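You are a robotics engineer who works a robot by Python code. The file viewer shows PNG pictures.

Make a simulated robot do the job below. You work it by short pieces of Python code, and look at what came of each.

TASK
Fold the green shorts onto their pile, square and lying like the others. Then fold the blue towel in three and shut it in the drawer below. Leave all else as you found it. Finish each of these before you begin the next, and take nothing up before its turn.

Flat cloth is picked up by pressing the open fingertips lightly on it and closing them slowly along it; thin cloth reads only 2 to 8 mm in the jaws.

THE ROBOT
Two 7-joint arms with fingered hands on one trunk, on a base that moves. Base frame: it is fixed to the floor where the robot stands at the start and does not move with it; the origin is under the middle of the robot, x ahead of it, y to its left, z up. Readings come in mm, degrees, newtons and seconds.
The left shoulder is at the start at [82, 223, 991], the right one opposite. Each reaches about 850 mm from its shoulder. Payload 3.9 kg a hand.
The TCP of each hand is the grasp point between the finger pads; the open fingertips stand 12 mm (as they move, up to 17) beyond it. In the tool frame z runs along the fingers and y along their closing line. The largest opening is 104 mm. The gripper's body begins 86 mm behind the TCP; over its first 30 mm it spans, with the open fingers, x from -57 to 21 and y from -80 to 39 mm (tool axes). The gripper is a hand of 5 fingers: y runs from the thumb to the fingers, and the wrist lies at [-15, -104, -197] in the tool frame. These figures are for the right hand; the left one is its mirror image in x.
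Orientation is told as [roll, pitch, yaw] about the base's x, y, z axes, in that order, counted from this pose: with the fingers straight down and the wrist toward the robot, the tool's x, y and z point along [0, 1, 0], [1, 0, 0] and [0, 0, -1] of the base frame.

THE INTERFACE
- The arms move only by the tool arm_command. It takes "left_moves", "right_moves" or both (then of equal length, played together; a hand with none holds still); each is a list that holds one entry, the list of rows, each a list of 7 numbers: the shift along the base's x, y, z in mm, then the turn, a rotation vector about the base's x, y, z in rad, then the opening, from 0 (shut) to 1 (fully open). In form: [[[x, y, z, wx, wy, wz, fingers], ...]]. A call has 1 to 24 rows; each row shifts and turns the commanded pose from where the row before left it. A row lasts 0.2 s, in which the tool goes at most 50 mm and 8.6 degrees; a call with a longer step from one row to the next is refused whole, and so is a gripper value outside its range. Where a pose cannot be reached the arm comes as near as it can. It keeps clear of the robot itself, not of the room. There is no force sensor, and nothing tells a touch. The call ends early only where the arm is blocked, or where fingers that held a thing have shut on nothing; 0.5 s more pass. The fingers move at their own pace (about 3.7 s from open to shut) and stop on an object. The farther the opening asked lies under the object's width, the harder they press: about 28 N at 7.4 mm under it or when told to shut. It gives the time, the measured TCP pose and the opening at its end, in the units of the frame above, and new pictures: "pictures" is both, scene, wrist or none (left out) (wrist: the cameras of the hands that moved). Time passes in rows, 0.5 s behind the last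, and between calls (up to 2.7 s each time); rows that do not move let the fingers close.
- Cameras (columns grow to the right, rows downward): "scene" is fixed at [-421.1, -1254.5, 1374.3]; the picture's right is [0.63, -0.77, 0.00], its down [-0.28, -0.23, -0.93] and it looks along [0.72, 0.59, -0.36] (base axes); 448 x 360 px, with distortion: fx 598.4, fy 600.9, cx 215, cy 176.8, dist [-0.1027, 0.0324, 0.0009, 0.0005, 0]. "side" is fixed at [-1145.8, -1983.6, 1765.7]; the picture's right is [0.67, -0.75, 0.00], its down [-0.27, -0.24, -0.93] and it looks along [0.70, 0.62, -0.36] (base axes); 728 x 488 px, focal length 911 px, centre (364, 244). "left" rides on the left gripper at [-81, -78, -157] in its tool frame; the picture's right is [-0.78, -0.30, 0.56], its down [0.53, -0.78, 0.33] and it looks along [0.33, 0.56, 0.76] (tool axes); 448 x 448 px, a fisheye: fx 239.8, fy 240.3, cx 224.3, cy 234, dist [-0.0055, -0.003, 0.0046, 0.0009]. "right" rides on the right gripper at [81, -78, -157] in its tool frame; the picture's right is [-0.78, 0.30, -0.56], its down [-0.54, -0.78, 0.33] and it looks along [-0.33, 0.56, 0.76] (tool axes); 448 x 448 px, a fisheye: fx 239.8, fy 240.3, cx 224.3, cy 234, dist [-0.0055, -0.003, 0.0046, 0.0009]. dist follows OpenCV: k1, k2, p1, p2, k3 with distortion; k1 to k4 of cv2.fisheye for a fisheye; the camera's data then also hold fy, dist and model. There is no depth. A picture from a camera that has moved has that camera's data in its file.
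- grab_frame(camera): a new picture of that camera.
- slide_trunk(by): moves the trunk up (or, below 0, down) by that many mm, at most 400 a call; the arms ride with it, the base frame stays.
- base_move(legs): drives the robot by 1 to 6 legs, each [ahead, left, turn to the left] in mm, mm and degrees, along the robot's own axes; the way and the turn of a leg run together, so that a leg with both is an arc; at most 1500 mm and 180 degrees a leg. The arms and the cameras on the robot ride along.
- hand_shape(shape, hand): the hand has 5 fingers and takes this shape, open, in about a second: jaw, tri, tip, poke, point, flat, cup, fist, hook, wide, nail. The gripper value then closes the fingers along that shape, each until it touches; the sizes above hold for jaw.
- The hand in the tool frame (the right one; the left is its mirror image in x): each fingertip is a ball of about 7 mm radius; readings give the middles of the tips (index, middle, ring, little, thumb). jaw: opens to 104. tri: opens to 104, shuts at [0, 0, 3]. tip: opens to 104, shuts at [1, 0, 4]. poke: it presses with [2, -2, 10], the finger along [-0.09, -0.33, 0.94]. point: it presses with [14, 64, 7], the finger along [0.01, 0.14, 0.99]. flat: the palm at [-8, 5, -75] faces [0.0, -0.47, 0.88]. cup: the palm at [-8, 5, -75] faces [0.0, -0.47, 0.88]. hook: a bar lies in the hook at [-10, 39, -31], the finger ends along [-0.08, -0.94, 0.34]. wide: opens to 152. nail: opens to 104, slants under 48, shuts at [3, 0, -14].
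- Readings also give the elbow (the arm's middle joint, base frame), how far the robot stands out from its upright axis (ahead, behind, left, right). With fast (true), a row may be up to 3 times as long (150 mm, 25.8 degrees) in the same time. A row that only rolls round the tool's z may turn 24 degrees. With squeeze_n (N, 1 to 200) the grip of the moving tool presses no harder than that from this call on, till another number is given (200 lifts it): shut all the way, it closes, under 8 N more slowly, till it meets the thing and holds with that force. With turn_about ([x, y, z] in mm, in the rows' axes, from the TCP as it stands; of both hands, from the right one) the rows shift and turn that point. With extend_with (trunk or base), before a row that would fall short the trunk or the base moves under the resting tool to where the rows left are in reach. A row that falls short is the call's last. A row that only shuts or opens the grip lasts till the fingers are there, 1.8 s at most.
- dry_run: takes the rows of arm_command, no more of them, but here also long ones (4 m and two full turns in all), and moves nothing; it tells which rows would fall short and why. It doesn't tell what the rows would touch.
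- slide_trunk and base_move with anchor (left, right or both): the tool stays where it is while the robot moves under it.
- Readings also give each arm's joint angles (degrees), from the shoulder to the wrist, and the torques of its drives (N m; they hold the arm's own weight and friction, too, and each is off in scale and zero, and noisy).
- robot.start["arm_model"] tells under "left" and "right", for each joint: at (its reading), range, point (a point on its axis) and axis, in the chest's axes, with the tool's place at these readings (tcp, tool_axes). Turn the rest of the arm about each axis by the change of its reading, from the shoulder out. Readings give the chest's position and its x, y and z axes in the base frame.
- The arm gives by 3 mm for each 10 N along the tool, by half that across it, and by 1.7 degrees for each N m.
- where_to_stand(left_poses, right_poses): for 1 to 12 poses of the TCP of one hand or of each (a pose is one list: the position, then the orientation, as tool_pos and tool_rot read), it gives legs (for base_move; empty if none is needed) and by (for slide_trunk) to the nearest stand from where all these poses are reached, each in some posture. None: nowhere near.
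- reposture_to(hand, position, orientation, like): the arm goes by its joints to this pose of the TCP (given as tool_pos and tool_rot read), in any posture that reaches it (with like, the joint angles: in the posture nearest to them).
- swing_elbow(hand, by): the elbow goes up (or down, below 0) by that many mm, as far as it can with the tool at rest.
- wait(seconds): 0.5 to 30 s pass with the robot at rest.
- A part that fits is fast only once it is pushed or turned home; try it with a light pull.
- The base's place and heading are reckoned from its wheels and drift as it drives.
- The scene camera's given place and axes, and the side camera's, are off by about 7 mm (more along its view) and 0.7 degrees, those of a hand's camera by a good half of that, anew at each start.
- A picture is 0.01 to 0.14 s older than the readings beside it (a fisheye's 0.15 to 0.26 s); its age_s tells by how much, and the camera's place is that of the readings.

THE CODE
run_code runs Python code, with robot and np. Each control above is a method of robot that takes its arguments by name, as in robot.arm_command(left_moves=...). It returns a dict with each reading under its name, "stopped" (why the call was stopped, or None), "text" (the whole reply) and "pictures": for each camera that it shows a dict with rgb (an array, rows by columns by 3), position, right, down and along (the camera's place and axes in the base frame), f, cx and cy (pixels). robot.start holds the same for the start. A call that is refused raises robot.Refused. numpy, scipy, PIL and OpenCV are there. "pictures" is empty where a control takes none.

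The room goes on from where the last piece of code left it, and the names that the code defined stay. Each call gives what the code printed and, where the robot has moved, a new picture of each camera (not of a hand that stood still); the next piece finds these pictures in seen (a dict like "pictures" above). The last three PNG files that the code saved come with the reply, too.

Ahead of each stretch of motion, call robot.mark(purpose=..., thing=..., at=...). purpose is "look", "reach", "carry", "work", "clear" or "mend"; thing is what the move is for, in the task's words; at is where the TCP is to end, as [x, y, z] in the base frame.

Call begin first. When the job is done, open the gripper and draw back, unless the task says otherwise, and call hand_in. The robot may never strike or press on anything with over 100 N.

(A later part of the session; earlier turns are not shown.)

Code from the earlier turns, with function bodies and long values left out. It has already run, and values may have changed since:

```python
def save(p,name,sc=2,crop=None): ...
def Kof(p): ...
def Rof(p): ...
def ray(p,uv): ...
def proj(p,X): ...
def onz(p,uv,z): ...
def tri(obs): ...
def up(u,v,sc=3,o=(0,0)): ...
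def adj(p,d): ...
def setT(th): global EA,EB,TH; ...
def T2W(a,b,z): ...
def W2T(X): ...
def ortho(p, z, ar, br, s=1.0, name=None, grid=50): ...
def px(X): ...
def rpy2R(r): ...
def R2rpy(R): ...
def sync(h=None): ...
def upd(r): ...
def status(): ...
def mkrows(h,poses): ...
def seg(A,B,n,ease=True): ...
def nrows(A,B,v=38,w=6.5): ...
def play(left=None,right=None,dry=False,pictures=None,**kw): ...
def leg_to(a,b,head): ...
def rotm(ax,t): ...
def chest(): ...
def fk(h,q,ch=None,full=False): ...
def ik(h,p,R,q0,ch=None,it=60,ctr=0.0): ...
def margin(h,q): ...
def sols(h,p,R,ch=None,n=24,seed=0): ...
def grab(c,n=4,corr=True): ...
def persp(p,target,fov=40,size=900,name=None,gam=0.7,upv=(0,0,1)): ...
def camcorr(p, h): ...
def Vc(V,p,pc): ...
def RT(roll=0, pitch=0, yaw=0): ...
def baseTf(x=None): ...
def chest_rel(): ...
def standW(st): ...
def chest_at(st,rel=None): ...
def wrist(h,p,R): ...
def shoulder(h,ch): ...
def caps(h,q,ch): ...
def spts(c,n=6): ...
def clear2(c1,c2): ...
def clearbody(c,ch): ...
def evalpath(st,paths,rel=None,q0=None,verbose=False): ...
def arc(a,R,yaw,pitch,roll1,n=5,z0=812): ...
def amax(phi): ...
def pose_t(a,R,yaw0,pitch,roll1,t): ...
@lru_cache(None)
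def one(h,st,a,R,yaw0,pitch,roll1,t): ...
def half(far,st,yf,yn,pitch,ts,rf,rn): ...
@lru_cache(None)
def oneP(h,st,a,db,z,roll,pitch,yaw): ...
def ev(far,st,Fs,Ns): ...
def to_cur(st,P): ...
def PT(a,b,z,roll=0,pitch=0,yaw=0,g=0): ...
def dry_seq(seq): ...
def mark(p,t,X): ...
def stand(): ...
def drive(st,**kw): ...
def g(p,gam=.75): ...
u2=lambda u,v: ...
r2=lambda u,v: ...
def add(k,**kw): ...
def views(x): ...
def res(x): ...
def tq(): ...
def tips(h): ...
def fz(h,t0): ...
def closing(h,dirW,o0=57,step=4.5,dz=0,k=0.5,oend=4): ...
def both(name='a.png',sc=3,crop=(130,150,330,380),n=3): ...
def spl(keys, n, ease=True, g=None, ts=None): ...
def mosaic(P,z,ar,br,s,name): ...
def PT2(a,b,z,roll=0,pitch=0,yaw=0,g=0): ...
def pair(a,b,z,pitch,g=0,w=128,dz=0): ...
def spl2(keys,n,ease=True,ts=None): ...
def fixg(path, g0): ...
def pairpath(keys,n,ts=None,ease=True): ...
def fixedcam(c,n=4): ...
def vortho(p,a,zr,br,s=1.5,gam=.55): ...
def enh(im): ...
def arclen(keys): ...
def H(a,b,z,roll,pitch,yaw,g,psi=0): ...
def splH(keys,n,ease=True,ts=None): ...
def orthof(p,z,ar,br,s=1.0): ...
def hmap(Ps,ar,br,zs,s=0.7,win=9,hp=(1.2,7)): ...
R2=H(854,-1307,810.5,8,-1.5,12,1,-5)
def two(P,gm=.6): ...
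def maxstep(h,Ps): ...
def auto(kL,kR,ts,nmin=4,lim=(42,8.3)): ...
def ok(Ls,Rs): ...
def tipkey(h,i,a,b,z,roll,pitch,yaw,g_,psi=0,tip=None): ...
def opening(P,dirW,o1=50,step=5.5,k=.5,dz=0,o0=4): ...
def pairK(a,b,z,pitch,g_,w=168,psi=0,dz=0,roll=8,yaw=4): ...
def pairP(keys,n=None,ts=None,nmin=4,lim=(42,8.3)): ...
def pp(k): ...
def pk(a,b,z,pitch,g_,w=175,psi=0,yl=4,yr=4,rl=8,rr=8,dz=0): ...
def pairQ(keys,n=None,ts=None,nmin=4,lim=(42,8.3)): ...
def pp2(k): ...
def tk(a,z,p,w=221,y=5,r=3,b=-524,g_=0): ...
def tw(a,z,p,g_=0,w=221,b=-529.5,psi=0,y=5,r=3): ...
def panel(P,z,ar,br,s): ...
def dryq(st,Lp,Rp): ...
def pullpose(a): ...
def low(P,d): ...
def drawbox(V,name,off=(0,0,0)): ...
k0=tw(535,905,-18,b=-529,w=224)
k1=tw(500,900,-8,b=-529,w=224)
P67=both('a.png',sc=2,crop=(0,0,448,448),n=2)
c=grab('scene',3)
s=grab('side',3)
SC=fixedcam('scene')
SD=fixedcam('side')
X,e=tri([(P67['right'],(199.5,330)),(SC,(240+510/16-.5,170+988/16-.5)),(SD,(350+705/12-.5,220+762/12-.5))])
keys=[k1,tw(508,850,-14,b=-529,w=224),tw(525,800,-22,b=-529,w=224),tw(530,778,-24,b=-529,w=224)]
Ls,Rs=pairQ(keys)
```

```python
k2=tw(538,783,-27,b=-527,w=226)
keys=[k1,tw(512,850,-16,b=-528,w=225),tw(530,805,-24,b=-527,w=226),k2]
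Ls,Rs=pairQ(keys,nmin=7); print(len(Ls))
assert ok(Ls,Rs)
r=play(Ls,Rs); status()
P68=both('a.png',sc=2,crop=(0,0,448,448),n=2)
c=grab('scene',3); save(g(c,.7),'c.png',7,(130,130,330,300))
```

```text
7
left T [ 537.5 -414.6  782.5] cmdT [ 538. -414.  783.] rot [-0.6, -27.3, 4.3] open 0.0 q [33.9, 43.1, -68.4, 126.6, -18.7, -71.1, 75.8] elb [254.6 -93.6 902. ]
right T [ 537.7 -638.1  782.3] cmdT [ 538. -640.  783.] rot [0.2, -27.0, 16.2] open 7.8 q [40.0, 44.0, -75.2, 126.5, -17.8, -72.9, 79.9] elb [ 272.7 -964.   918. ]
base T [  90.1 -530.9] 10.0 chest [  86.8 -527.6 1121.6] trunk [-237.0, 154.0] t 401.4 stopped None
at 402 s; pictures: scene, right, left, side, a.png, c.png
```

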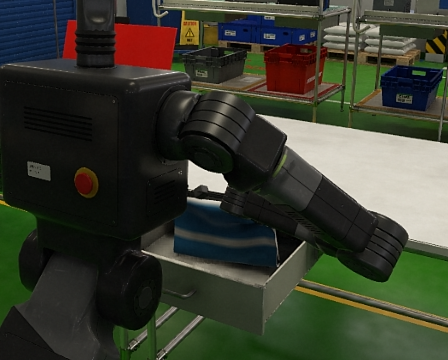

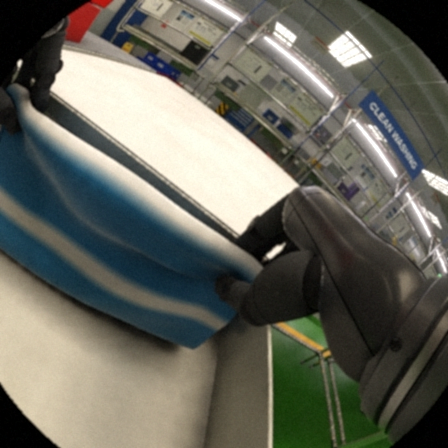

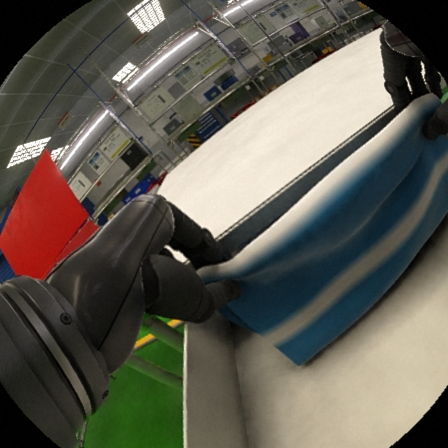

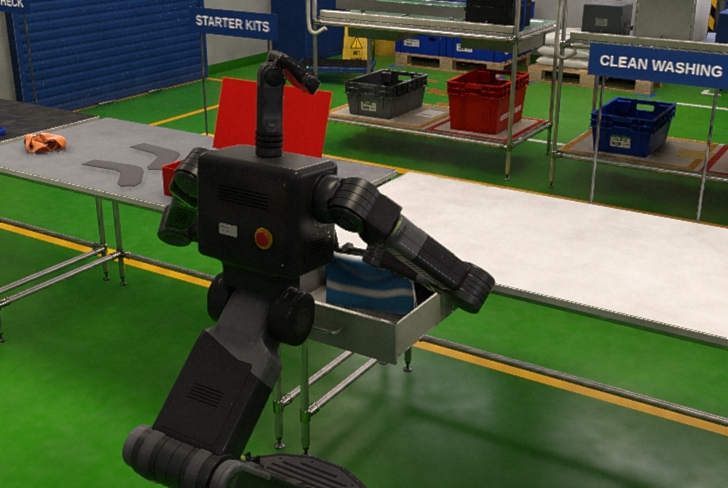

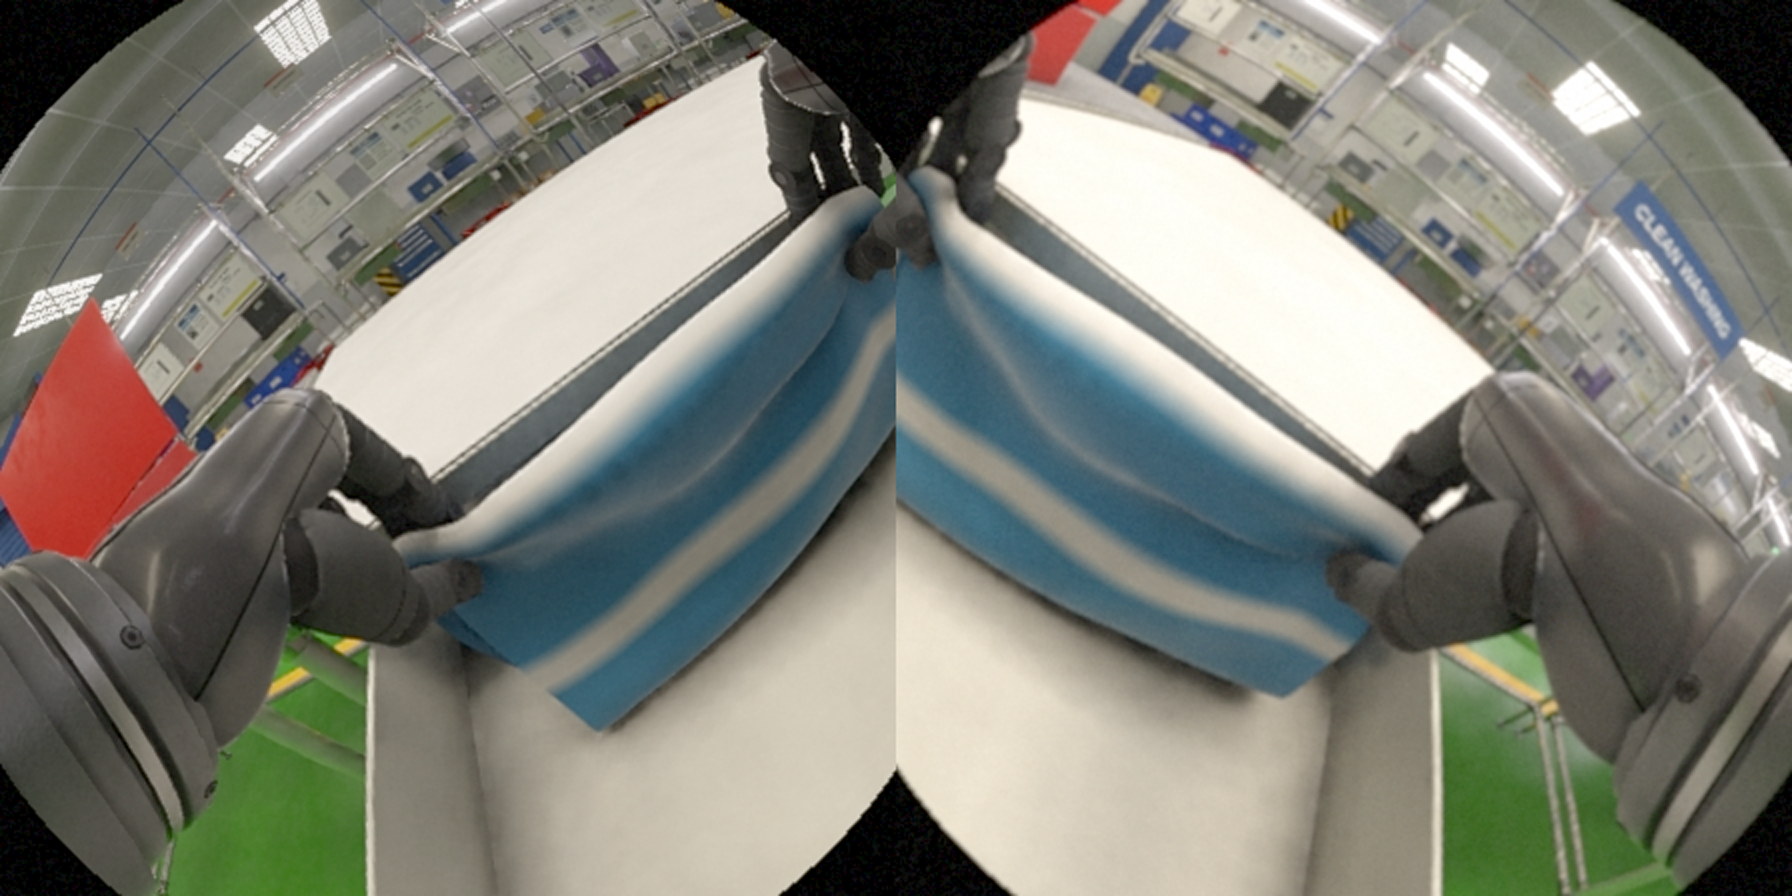

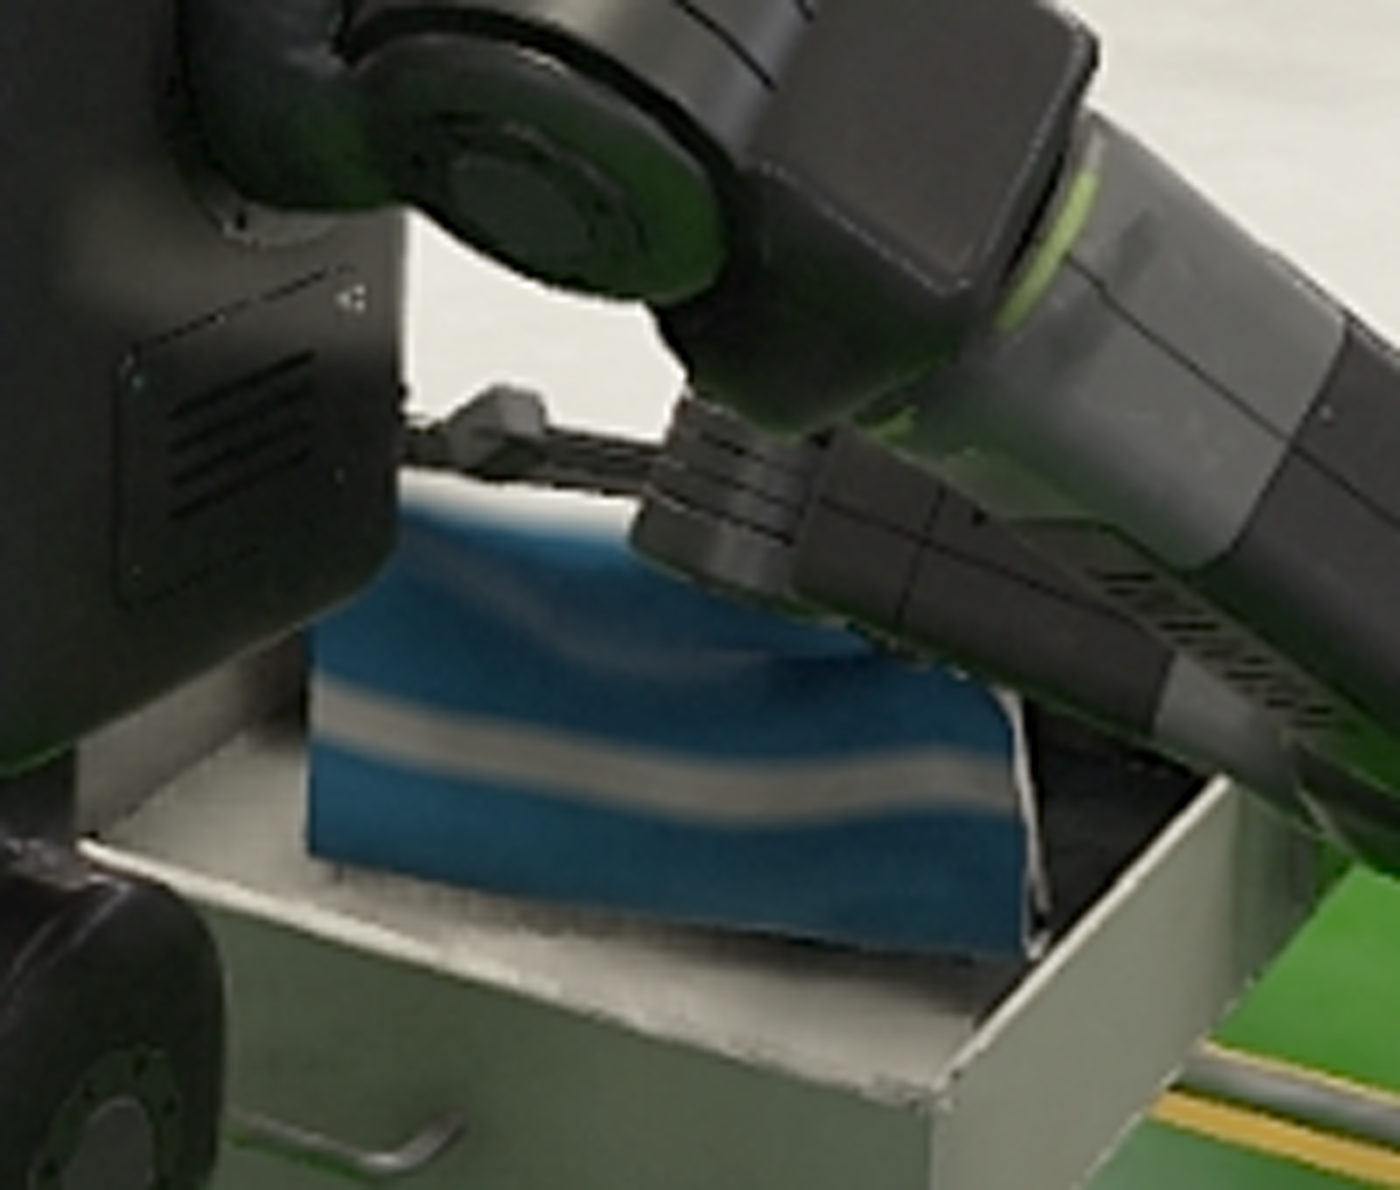

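```python
SC=fixedcam('scene'); SD=fixedcam('side')
X,e=tri([(P68['left'],(300,365)),(SC,(130+308/7-.5,130+855/7-.5))]); print('left',W2T(X),e)
X,e=tri([(P68['right'],((1283-896)/2,348)),(SC,(130+1028/7-.5,130+958/7-.5))]); print('right',W2T(X),e)
for z in (650,660,670): print(z,W2T(onz(P68['left'],(300,365),z)[0]),W2T(onz(P68['right'],(193.5,348),z)[0]))
# lower edge mid points from the left/right cameras
for uv in [(330,341),(370,308),(410,268),(440,226)]:
    print(uv,W2T(onz(P68['left'],uv,660)[0]))
for uv in [(160,337),(110,313),(60,290),(10,260)]:
    print(uv,W2T(onz(P68['right'],uv,660)[0]))
print(tips('left'),tips('right'))
```

```text
left [ 506.5 -407.4  650.1] [array([-1.5,  2.4]), array([ 1.2, -0.1])]
right [ 540.  -678.4  670.2] [array([-2.6,  1.5]), array([ 1., -1.])]
650 [ 508.4 -409.9  650. ] [ 558.1 -691.4  650. ]
660 [ 503.3 -412.8  660. ] [ 551.  -686.4  660. ]
670 [ 498.2 -415.8  670. ] [ 543.8 -681.3  670. ]
(330, 341) [ 510.9 -452.   660. ]
(370, 308) [ 517.2 -505.1  660. ]
(410, 268) [ 525.  -566.9  660. ]
(440, 226) [ 538.7 -633.1  660. ]
(160, 337) [ 541.3 -642.7  660. ]
(110, 313) [ 532.8 -581.8  660. ]
(60, 290) [ 518.6 -525.6  660. ]
(10, 260) [ 505.2 -463.9  660. ]
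[[ 549.  -422.6  782.3]
 [ 549.6 -404.6  783.9]
 [ 543.  -387.   781.7]
 [ 538.8 -371.8  794.1]
 [ 530.7 -415.3  775.8]] [[ 552.8 -635.9  785.5]
 [ 552.2 -649.   784.6]
 [ 548.3 -665.3  785.1]
 [ 544.4 -680.9  796.6]
 [ 534.  -639.6  779. ]]
at 402 s; pictures: none, as the robot has not moved
```

```python
def lr(aL,aR,zL,zR,pL,pR,g_=0,bL=-414,bR=-639,yL=5,yR=5):
    return (aL,bL,zL,-3,pL,-yL,g_,0),(aR,bR,zR,3,pR,yR,g_,0)
def lrQ(keys,ts=None,nmin=4,lim=(42,8.3)):
    kL=[k[0] for k in keys]; kR=[k[1] for k in keys]
    if ts is None: ts=arclen([k[:3] for k in kL])
    return auto(kL,kR,ts,nmin,lim)
m0=lr(538,538,783,783,-27,-27,bR=-640)
m1=lr(547,541,788,780,-50,-38,yL=11)
Ls,Rs=lrQ([m0,m1],nmin=4); print(len(Ls),ok(Ls,Rs))
m2=lr(497,497,766,762,-38,-32,yL=8); m3=lr(462,462,735,734,-22,-20); m4=lr(438,438,703,703,-10,-10); m5=lr(420,420,672,672,0,0)
L2,R2=lrQ([m1,m2,m3,m4,m5],nmin=8); print(len(L2),ok(Ls+L2,Rs+R2))
m6=lr(403,403,674,674,8,8,g_=40/103.7)
L3,R3=lrQ([m5,m6],nmin=3); print(ok(Ls+L2+L3,Rs+R2+R3))
```

```text
4 True
Traceback (most recent call last):
  File "code132", line 11, in <module>
    L2,R2=lrQ([m1,m2,m3,m4,m5],nmin=8); print(len(L2),ok(Ls+L2,Rs+R2))
    ^^^^^
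TypeError: cannot unpack non-iterable NoneType object
at 402 s; pictures: scene, side
```

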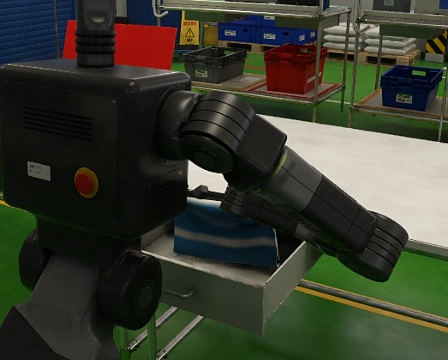

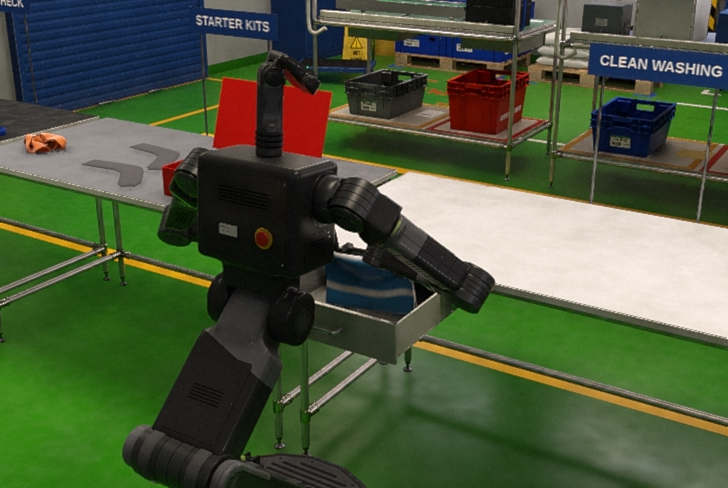

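```python
def lrN(keys,n,ts=None):
    kL=[k[0] for k in keys]; kR=[k[1] for k in keys]
    if ts is None: ts=arclen([k[:3] for k in kL])
    return splH(kL,n,ts=ts),splH(kR,n,ts=ts)
L2,R2=lrN([m1,m2,m3,m4,m5],10); print(ok(Ls+L2,Rs+R2))
m6=lr(403,403,674,674,8,8,g_=40/103.7)
L3,R3=lrN([m5,m6],3); print(ok(Ls+L2+L3,Rs+R2+R3))
# wrist and body clearance over the front panel (top 745, a 321..333)
for P in (Ls+L2+L3):
    p,R,_=P
    pts=[W2T(p+R@np.array(v)) for v in ([15,-104,-197],[0,-80,-86],[0,-55,-60],[-81,-78,-157],[0,10,4],[0,35,-25])]
    print(W2T(p),'wrist',pts[0][[0,2]],'body',pts[1][[0,2]],'thb',pts[2][[0,2]],'cam',pts[3][[0,2]],'tip',pts[4][[0,2]],'pip',pts[5][[0,2]])
```

```text
True
True
[ 539.8 -414.   784. ] wrist [350.8 897.2] body [427.3 815.2] thb [462.  806.2] cam [382.2 875.6] tip [550.3 785.8] pip [556.3 823.6]
[ 542.5 -414.   785.5] wrist [342.  875.4] body [427.4 802.9] thb [462.8 798.2] cam [373.4 855.9] tip [552.7 788.6] pip [553.9 826.8]
[ 545.2 -414.   787. ] wrist [336.1 852.7] body [429.2 790.6] thb [464.8 790.1] cam [367.4 834.9] tip [554.9 791.3] pip [551.4 829.3]
[ 547. -414.  788.] wrist [333.9 837.3] body [431.3 782.5] thb [466.8 784.8] cam [365.2 820.5] tip [556.3 793. ] pip [549.7 830.6]
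[ 536.4 -414.   784.8] wrist [324.7 840.6] body [420.5 782.9] thb [456.1 784.1] cam [356.1 823.5] tip [545.9 789.6] pip [540.5 827.4]
[ 521.9 -414.   779.2] wrist [313.2 846.1] body [405.9 783.5] thb [441.5 782.8] cam [344.5 828.3] tip [531.6 783.4] pip [528.4 821.4]
[ 505.1 -414.   770.7] wrist [301.8 853.7] body [389.6 784.1] thb [425.1 780.6] cam [333.1 834.7] tip [515.1 774.2] pip [515.  812.4]
[ 487.7 -414.   759.5] wrist [293.6 863.2] body [373.9 785. ] thb [409.  777.7] cam [324.7 842.3] tip [498.1 761.9] pip [502.  799.9]
[ 470.8 -414.   744.3] wrist [292.4 873.9] body [361.5 785.5] thb [395.2 773.4] cam [323.  850.3] tip [481.5 745.2] pip [490.8 782.3]
[ 455.8 -414.   727.8] wrist [295.4 879.3] body [352.6 782.7] thb [384.5 766.4] cam [323.4 852.1] tip [466.5 727.3] pip [480.6 762.9]
[ 443.1 -414.   710.6] wrist [300.5 878.9] body [346.6 776.6] thb [376.6 756.8] cam [325.2 848.8] tip [453.7 708.9] pip [471.6 742.7]
[ 432.8 -414.   694.8] wrist [306.8 875.9] body [343.  769.6] thb [370.9 747.1] cam [328.5 843.5] tip [443.2 692.1] pip [464.2 724.1]
[ 425.  -414.   681.5] wrist [312.9 871.5] body [341.1 762.9] thb [367.3 738.3] cam [332.2 837.6] tip [435.2 678.1] pip [458.6 708.4]
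[ 420. -414.  672.] wrist [317.7 867.5] body [340.3 757.5] thb [365.2 731.7] cam [335.2 832.7] tip [430.  668.1] pip [454.9 697.1]
[ 415.  -414.   672.6] wrist [320.8 872.1] body [338.9 761.3] thb [362.7 734.4] cam [336.9 836.6] tip [424.8 668.2] pip [450.9 696.3]
[ 408.  -414.   673.4] wrist [325.5 878. ] body [337.1 766.4] thb [359.3 738.2] cam [339.5 841.6] tip [417.5 668.5] pip [445.1 695. ]
[ 403. -414.  674.] wrist [328.9 881.8] body [336.  769.8] thb [357.  740.7] cam [341.4 844.9] tip [412.3 668.7] pip [441. 694.]
at 402 s; pictures: scene, side
```

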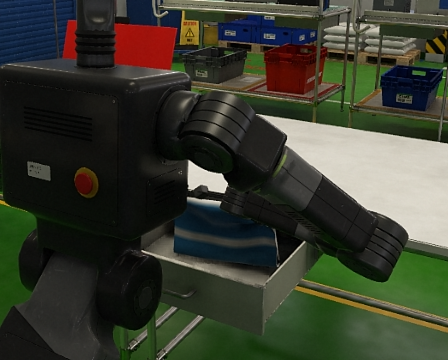

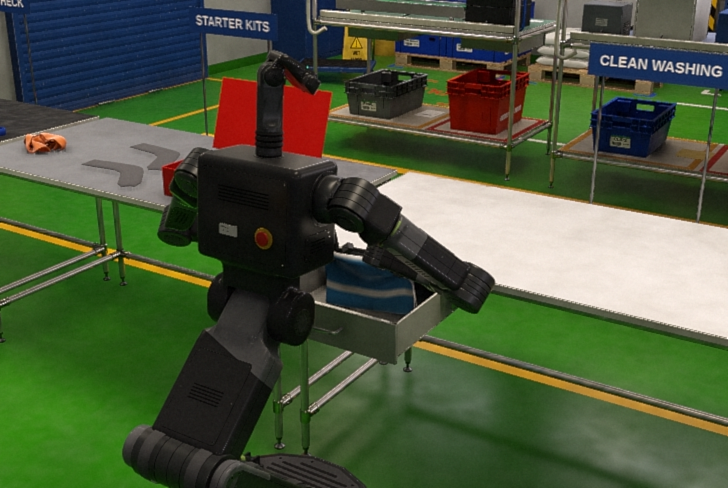

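```python
r=play(Ls,Rs); status()
P69=both('a.png',sc=2,crop=(0,0,448,448),n=2)
c=grab('scene',3); save(g(c,.7),'c.png',7,(130,130,330,300))
```

```text
left T [ 546.  -414.8  787.8] cmdT [ 547. -414.  788.] rot [10.2, -49.1, -7.3] open 0.0 q [27.1, 44.0, -73.1, 119.1, -56.3, -61.8, 89.2] elb [225.7 -90.6 890. ]
right T [ 540.5 -637.7  779.9] cmdT [ 541. -639.  780.] rot [-0.7, -37.9, 16.2] open 7.8 q [34.5, 43.4, -77.0, 123.3, -37.0, -70.3, 86.9] elb [ 253.9 -961.7  902. ]
base T [  90.1 -530.9] 10.0 chest [  86.5 -527.4 1121.8] trunk [-237.0, 154.0] t 403.2 stopped None
at 408 s; pictures: scene, right, left, side, a.png, c.png
```

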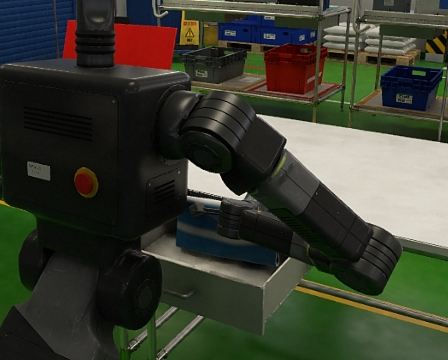

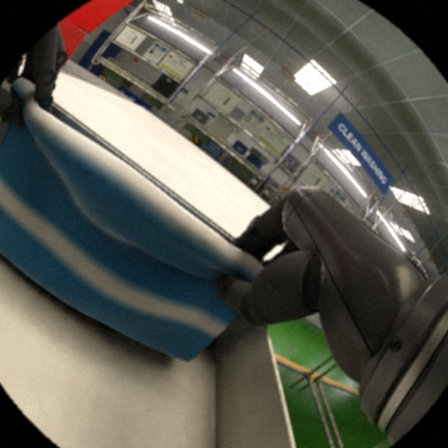

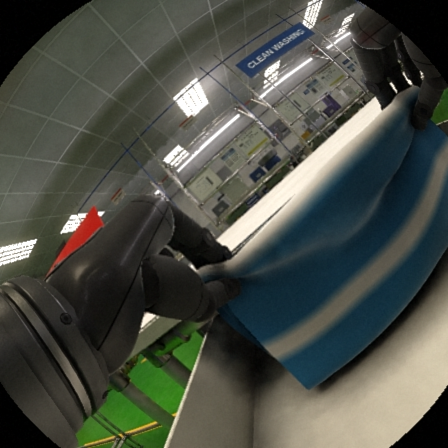

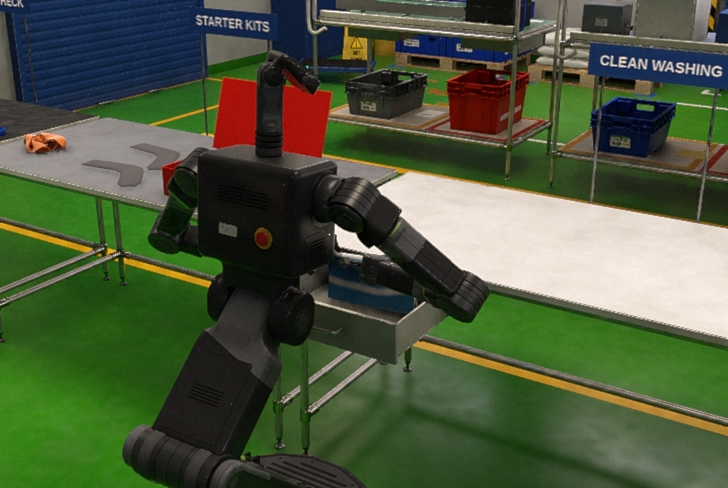

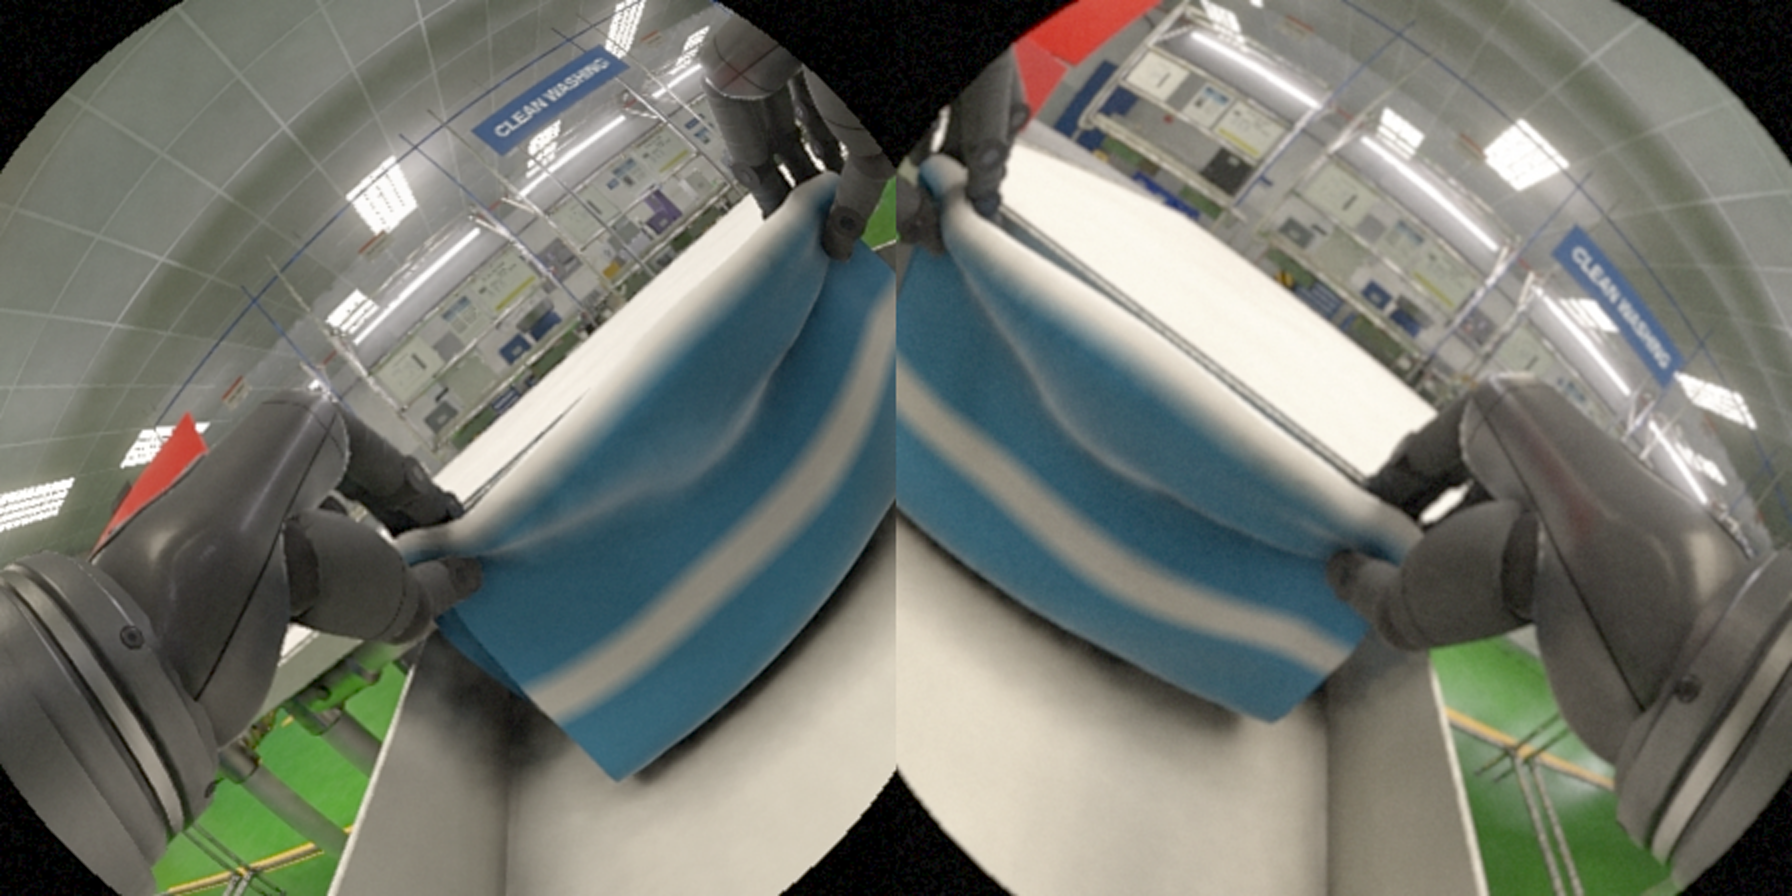

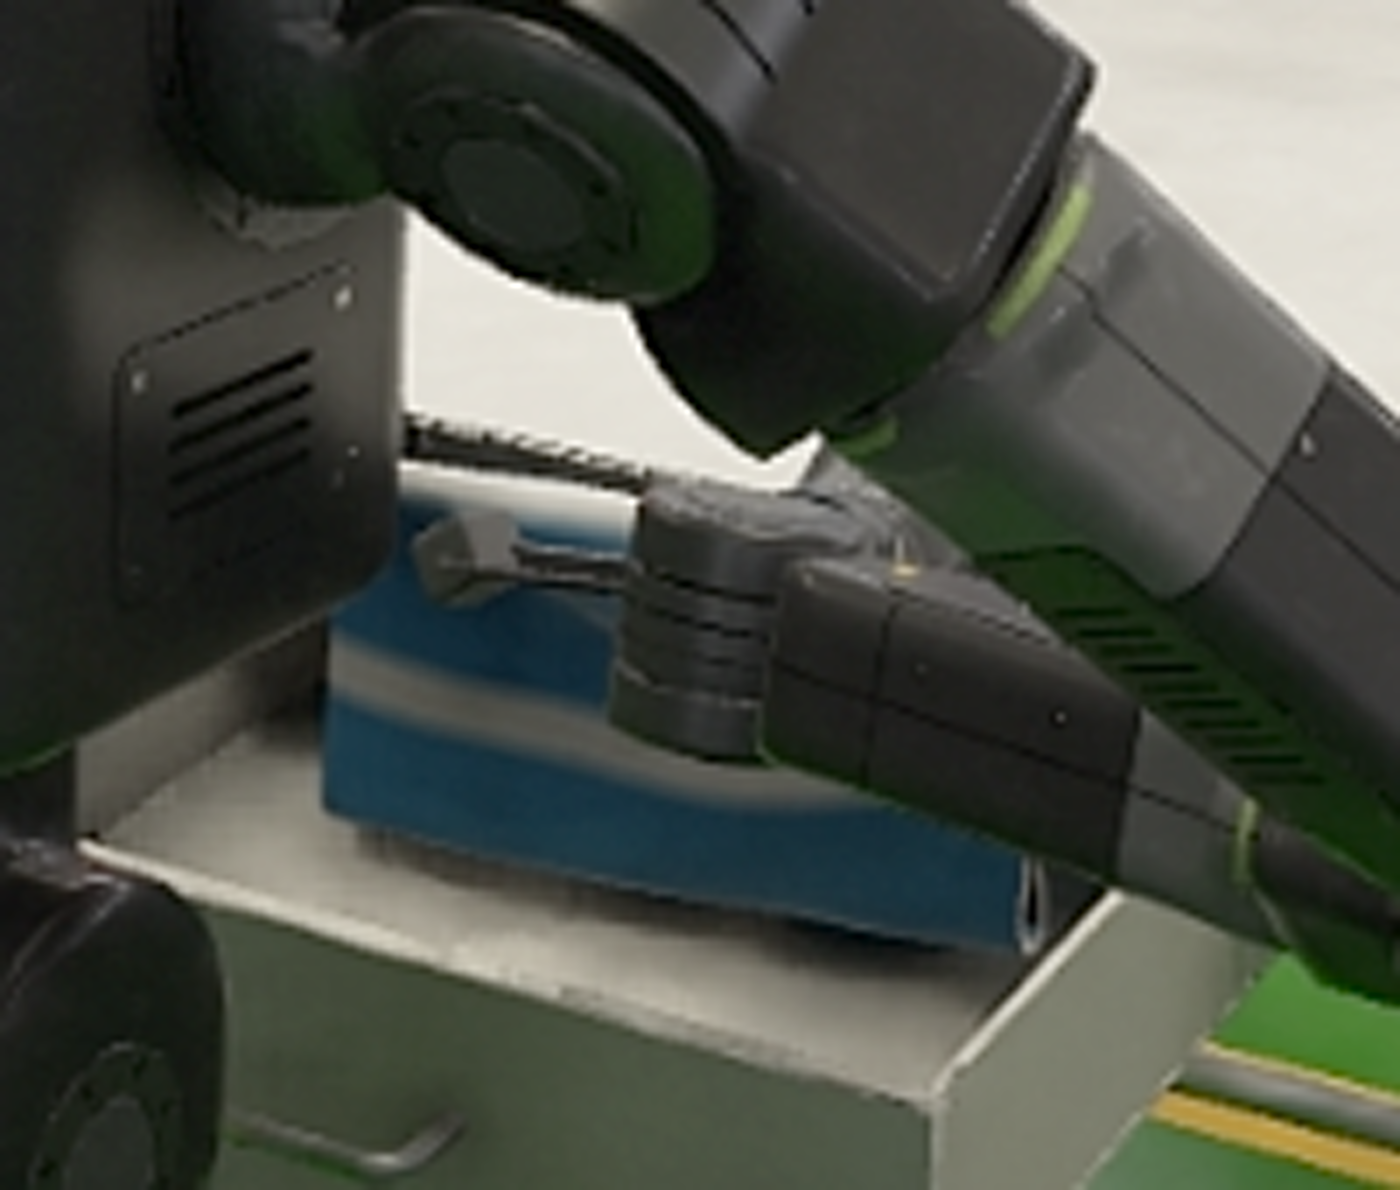

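```python
SC=fixedcam('scene')
X,e=tri([(P69['left'],(310,390)),(SC,(130+325/7-.5,130+810/7-.5))]); print('left',W2T(X),e)
X,e=tri([(P69['right'],((1272-896)/2,361)),(SC,(130+1022/7-.5,130+952/7-.5))]); print('right',W2T(X),e)
for z in (650,660,670): print(z,W2T(onz(P69['left'],(310,390),z)[0]),W2T(onz(P69['right'],(188,361),z)[0]))
# the lower edge by scene x hand camera: for scene points on the edge find the height where the left ray set agrees
eL=np.array([(310,390),(335,371),(365,346),(395,317),(420,288),(440,262)],float)
eS=np.array([(325,810),(450,838),(600,868),(750,897),(900,928),(1022,952)],float)/7+130-.5
for uv in eL:
    best=None
    for z in np.arange(640,700,1.):
        X=onz(P69['left'],uv,z)[0]; q=proj(SC,X)[0]; d=q[1]-np.interp(q[0],eS[:,0],eS[:,1])
        if best is None or abs(d)<best[0]: best=(abs(d),W2T(X))
    print(uv,best)
```

```text
left [ 518.4 -405.6  663.4] [array([-0.4,  2. ]), array([ 0.6, -0.4])]
right [ 543.2 -673.7  669.1] [array([-1.7,  1.4]), array([ 0.6, -0.8])]
650 [ 533.9 -400.9  650. ] [ 563.7 -686.3  650. ]
660 [ 523.9 -405.   660. ] [ 554.5 -680.6  660. ]
670 [ 513.8 -409.1  670. ] [ 545.4 -675.   670. ]
[310. 390.] (np.float64(0.04866151651719974), array([ 526.9, -403.8,  657. ]))
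[335. 371.] (np.float64(0.03350146953391686), array([ 531.1, -432.5,  656. ]))
[365. 346.] (np.float64(0.06656304772252497), array([ 531.8, -468.1,  658. ]))
[395. 317.] (np.float64(0.07027418348781111), array([ 531.4, -505.5,  661. ]))
[420. 288.] (np.float64(0.06395973897707563), array([ 532.8, -541. ,  663. ]))
[440. 262.] (np.float64(0.04353918658642897), array([ 533.3, -573.3,  665. ]))
at 408 s; pictures: none, as the robot has not moved
```

```python
n1=lr(515,515,779,768,-35,-28,yL=8); n2=lr(488,488,768,756,-22,-19,yL=6); n3=lr(462,462,748,738,-13,-12); n4=lr(440,440,716,710,-7,-7); n5=lr(422,422,673,673,0,0)
Ls,Rs=lrQ([m1,n1,n2,n3],nmin=7); print(len(Ls))
assert ok(Ls,Rs)
r=play(Ls,Rs); status()
P70=both('a.png',sc=2,crop=(0,0,448,448),n=2)
c=grab('scene',3); save(g(c,.7),'c.png',7,(130,130,330,300))
```

```text
7
left T [ 460.8 -414.2  748.3] cmdT [ 462. -414.  748.] rot [-1.8, -13.2, 4.8] open 0.0 q [28.9, 44.3, -68.9, 133.1, -9.3, -78.9, 73.4] elb [233.1 -88.8 896. ]
right T [ 461.8 -637.5  738.2] cmdT [ 462. -639.  738.] rot [2.1, -12.3, 15.4] open 7.4 q [36.1, 45.2, -77.2, 131.3, -7.9, -78.4, 79.4] elb [ 256.6 -969.3  912. ]
base T [  90.1 -530.9] 10.0 chest [  86.2 -527.6 1122.1] trunk [-237.0, 154.0] t 409.7 stopped None
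at 410 s; pictures: scene, right, left, side, a.png, c.png
```

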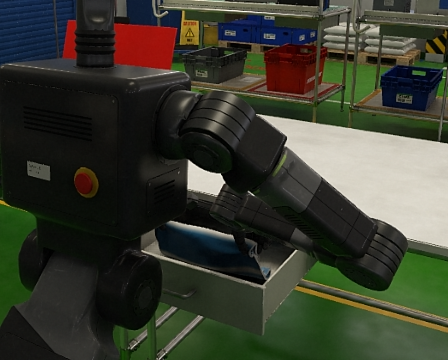

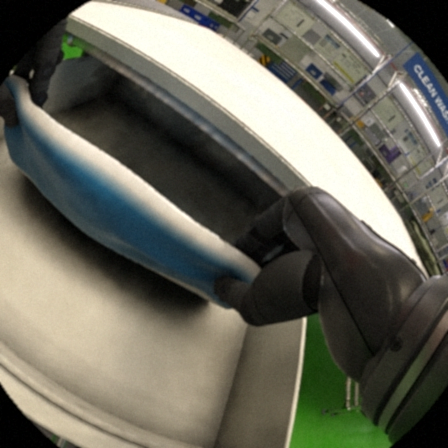

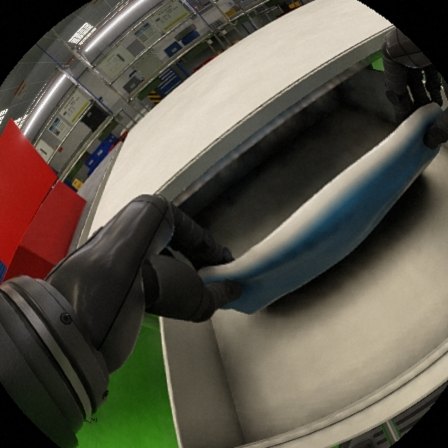

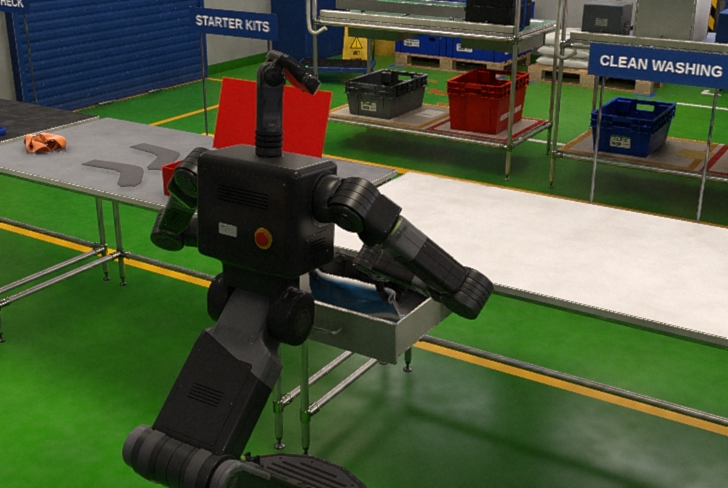

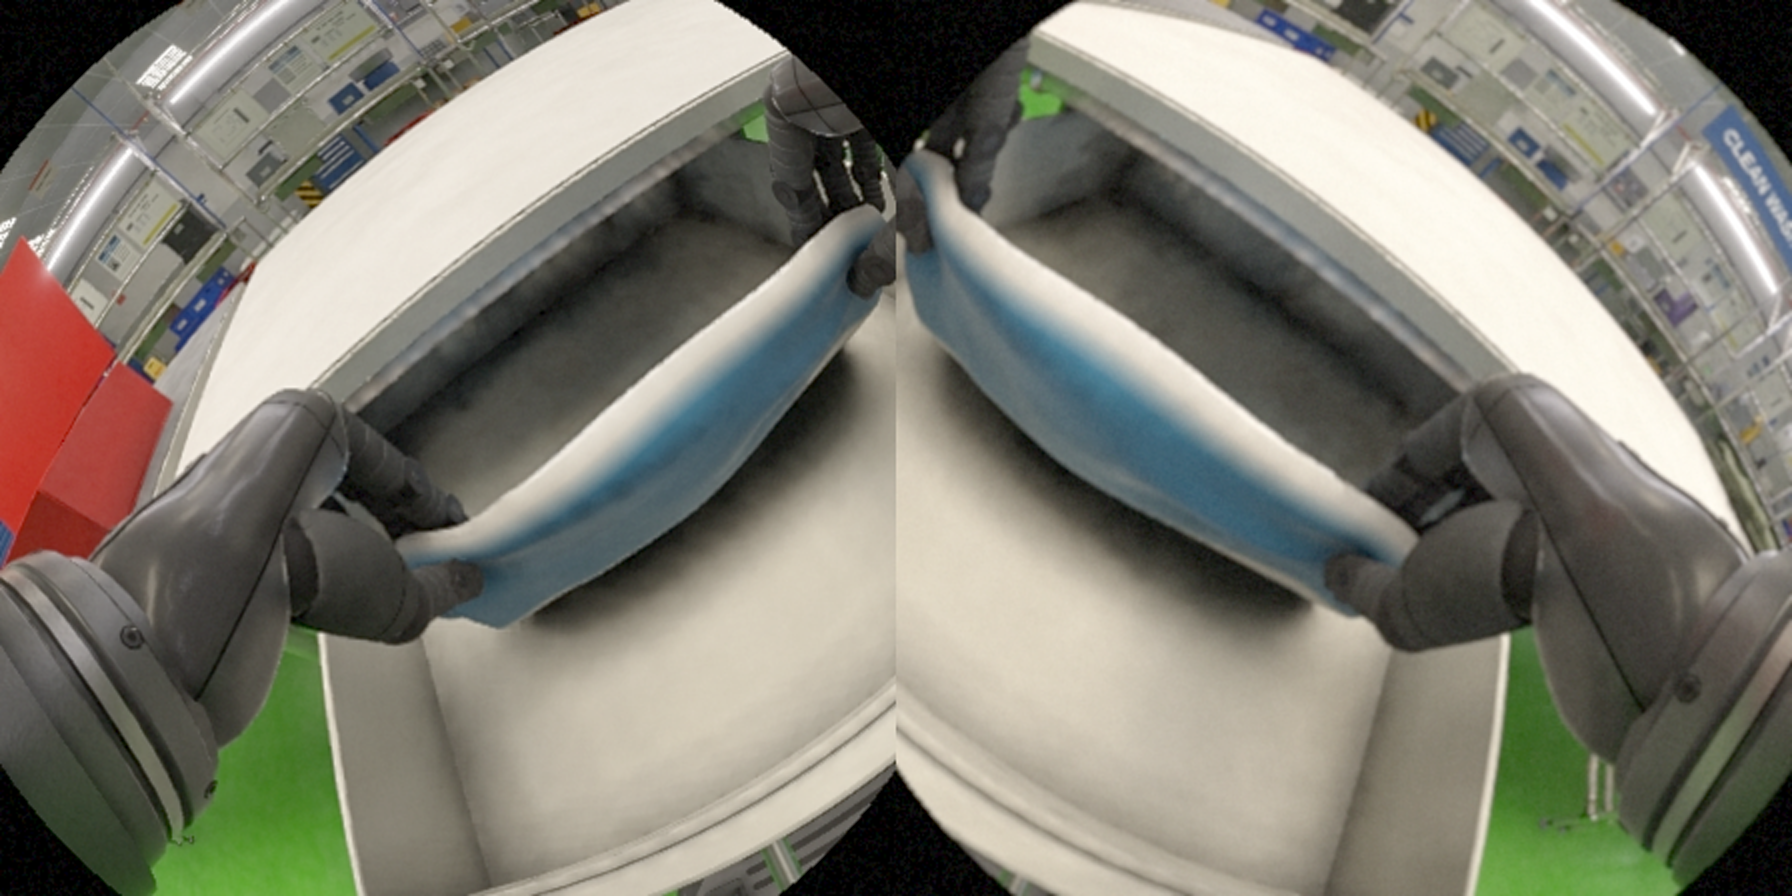

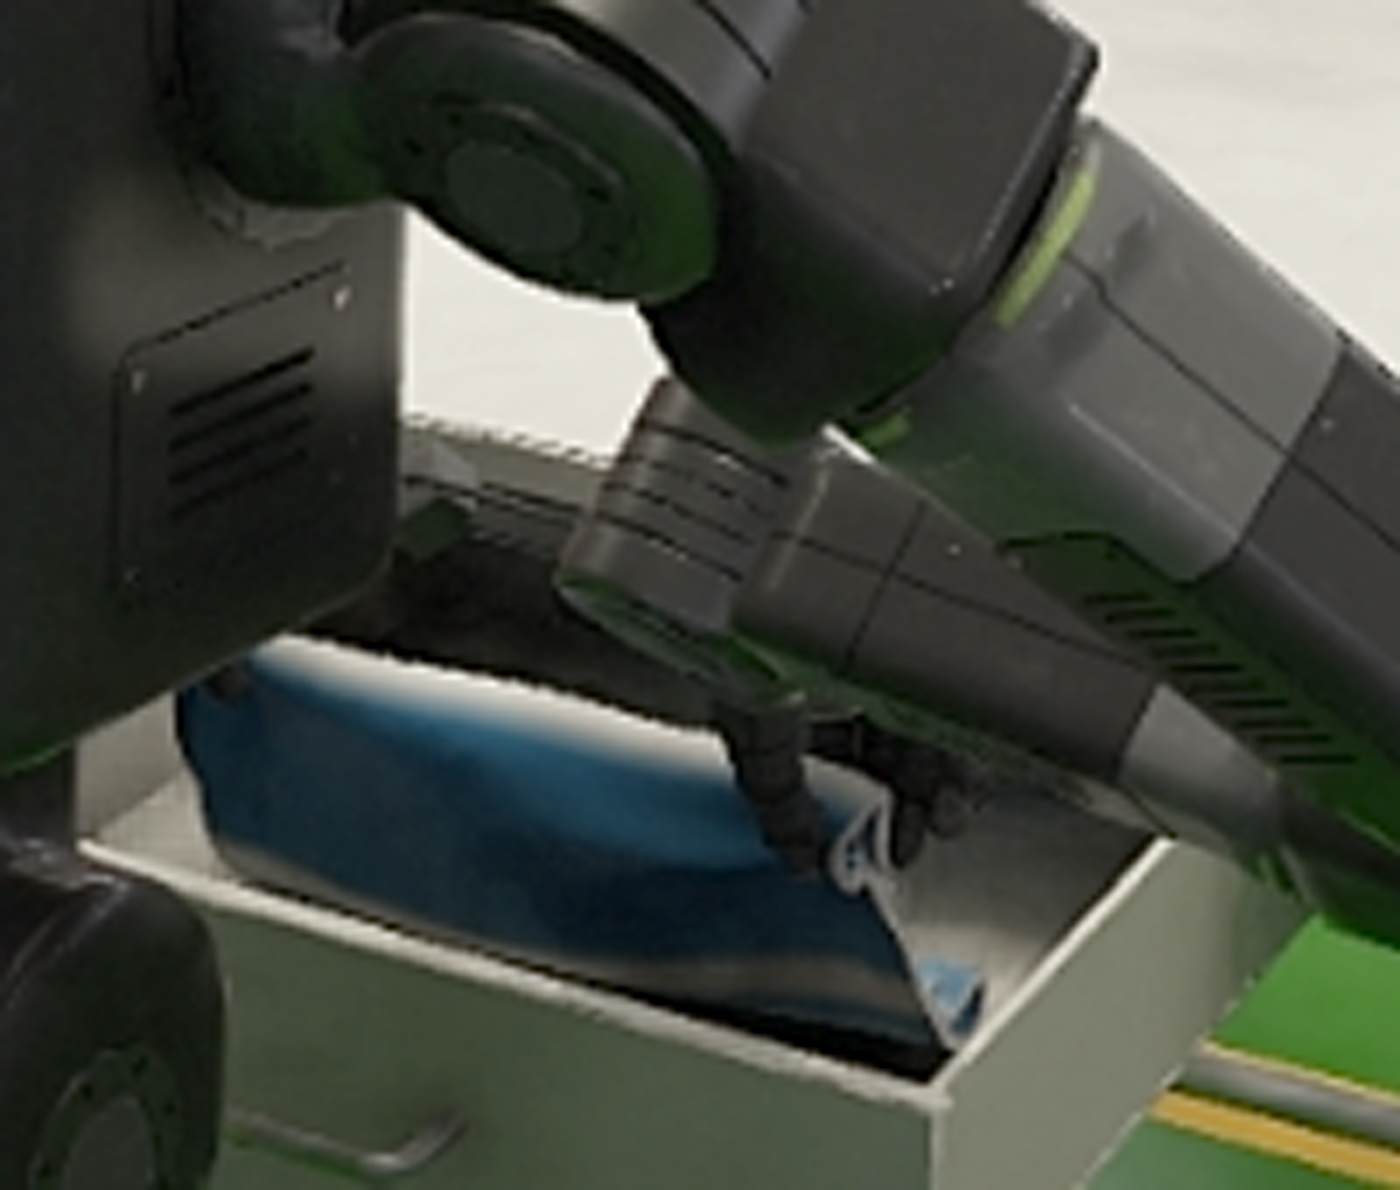

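```python
s=grab('side',4); save(g(s,.7),'b.png',20,(370,275,420,325))
c=grab('scene',4); save(g(c,.7),'c.png',20,(225,230,280,290))
SC=fixedcam('scene')
for z in (652,658,664): print(z,W2T(onz(SC,(130+985/7-.5,130+985/7-.5),z)[0]))
for b in (-670,-680,-690):
    p=SC; d=ray(p,(130+975/7-.5,130+1000/7-.5))[0]; o=W2T(p['position']); dd=W2T(p['position']+d*1000)-o; print(o+dd*(b-o[1])/dd[1])
```

```text
652 [ 539.6 -660.6  652. ]
658 [ 529.9 -664.8  658. ]
664 [ 520.2 -669.   664. ]
[ 510.  -670.   663.6]
[ 487. -680.  678.]
[ 464.  -690.   692.4]
at 410 s; pictures: b.png, c.png
```

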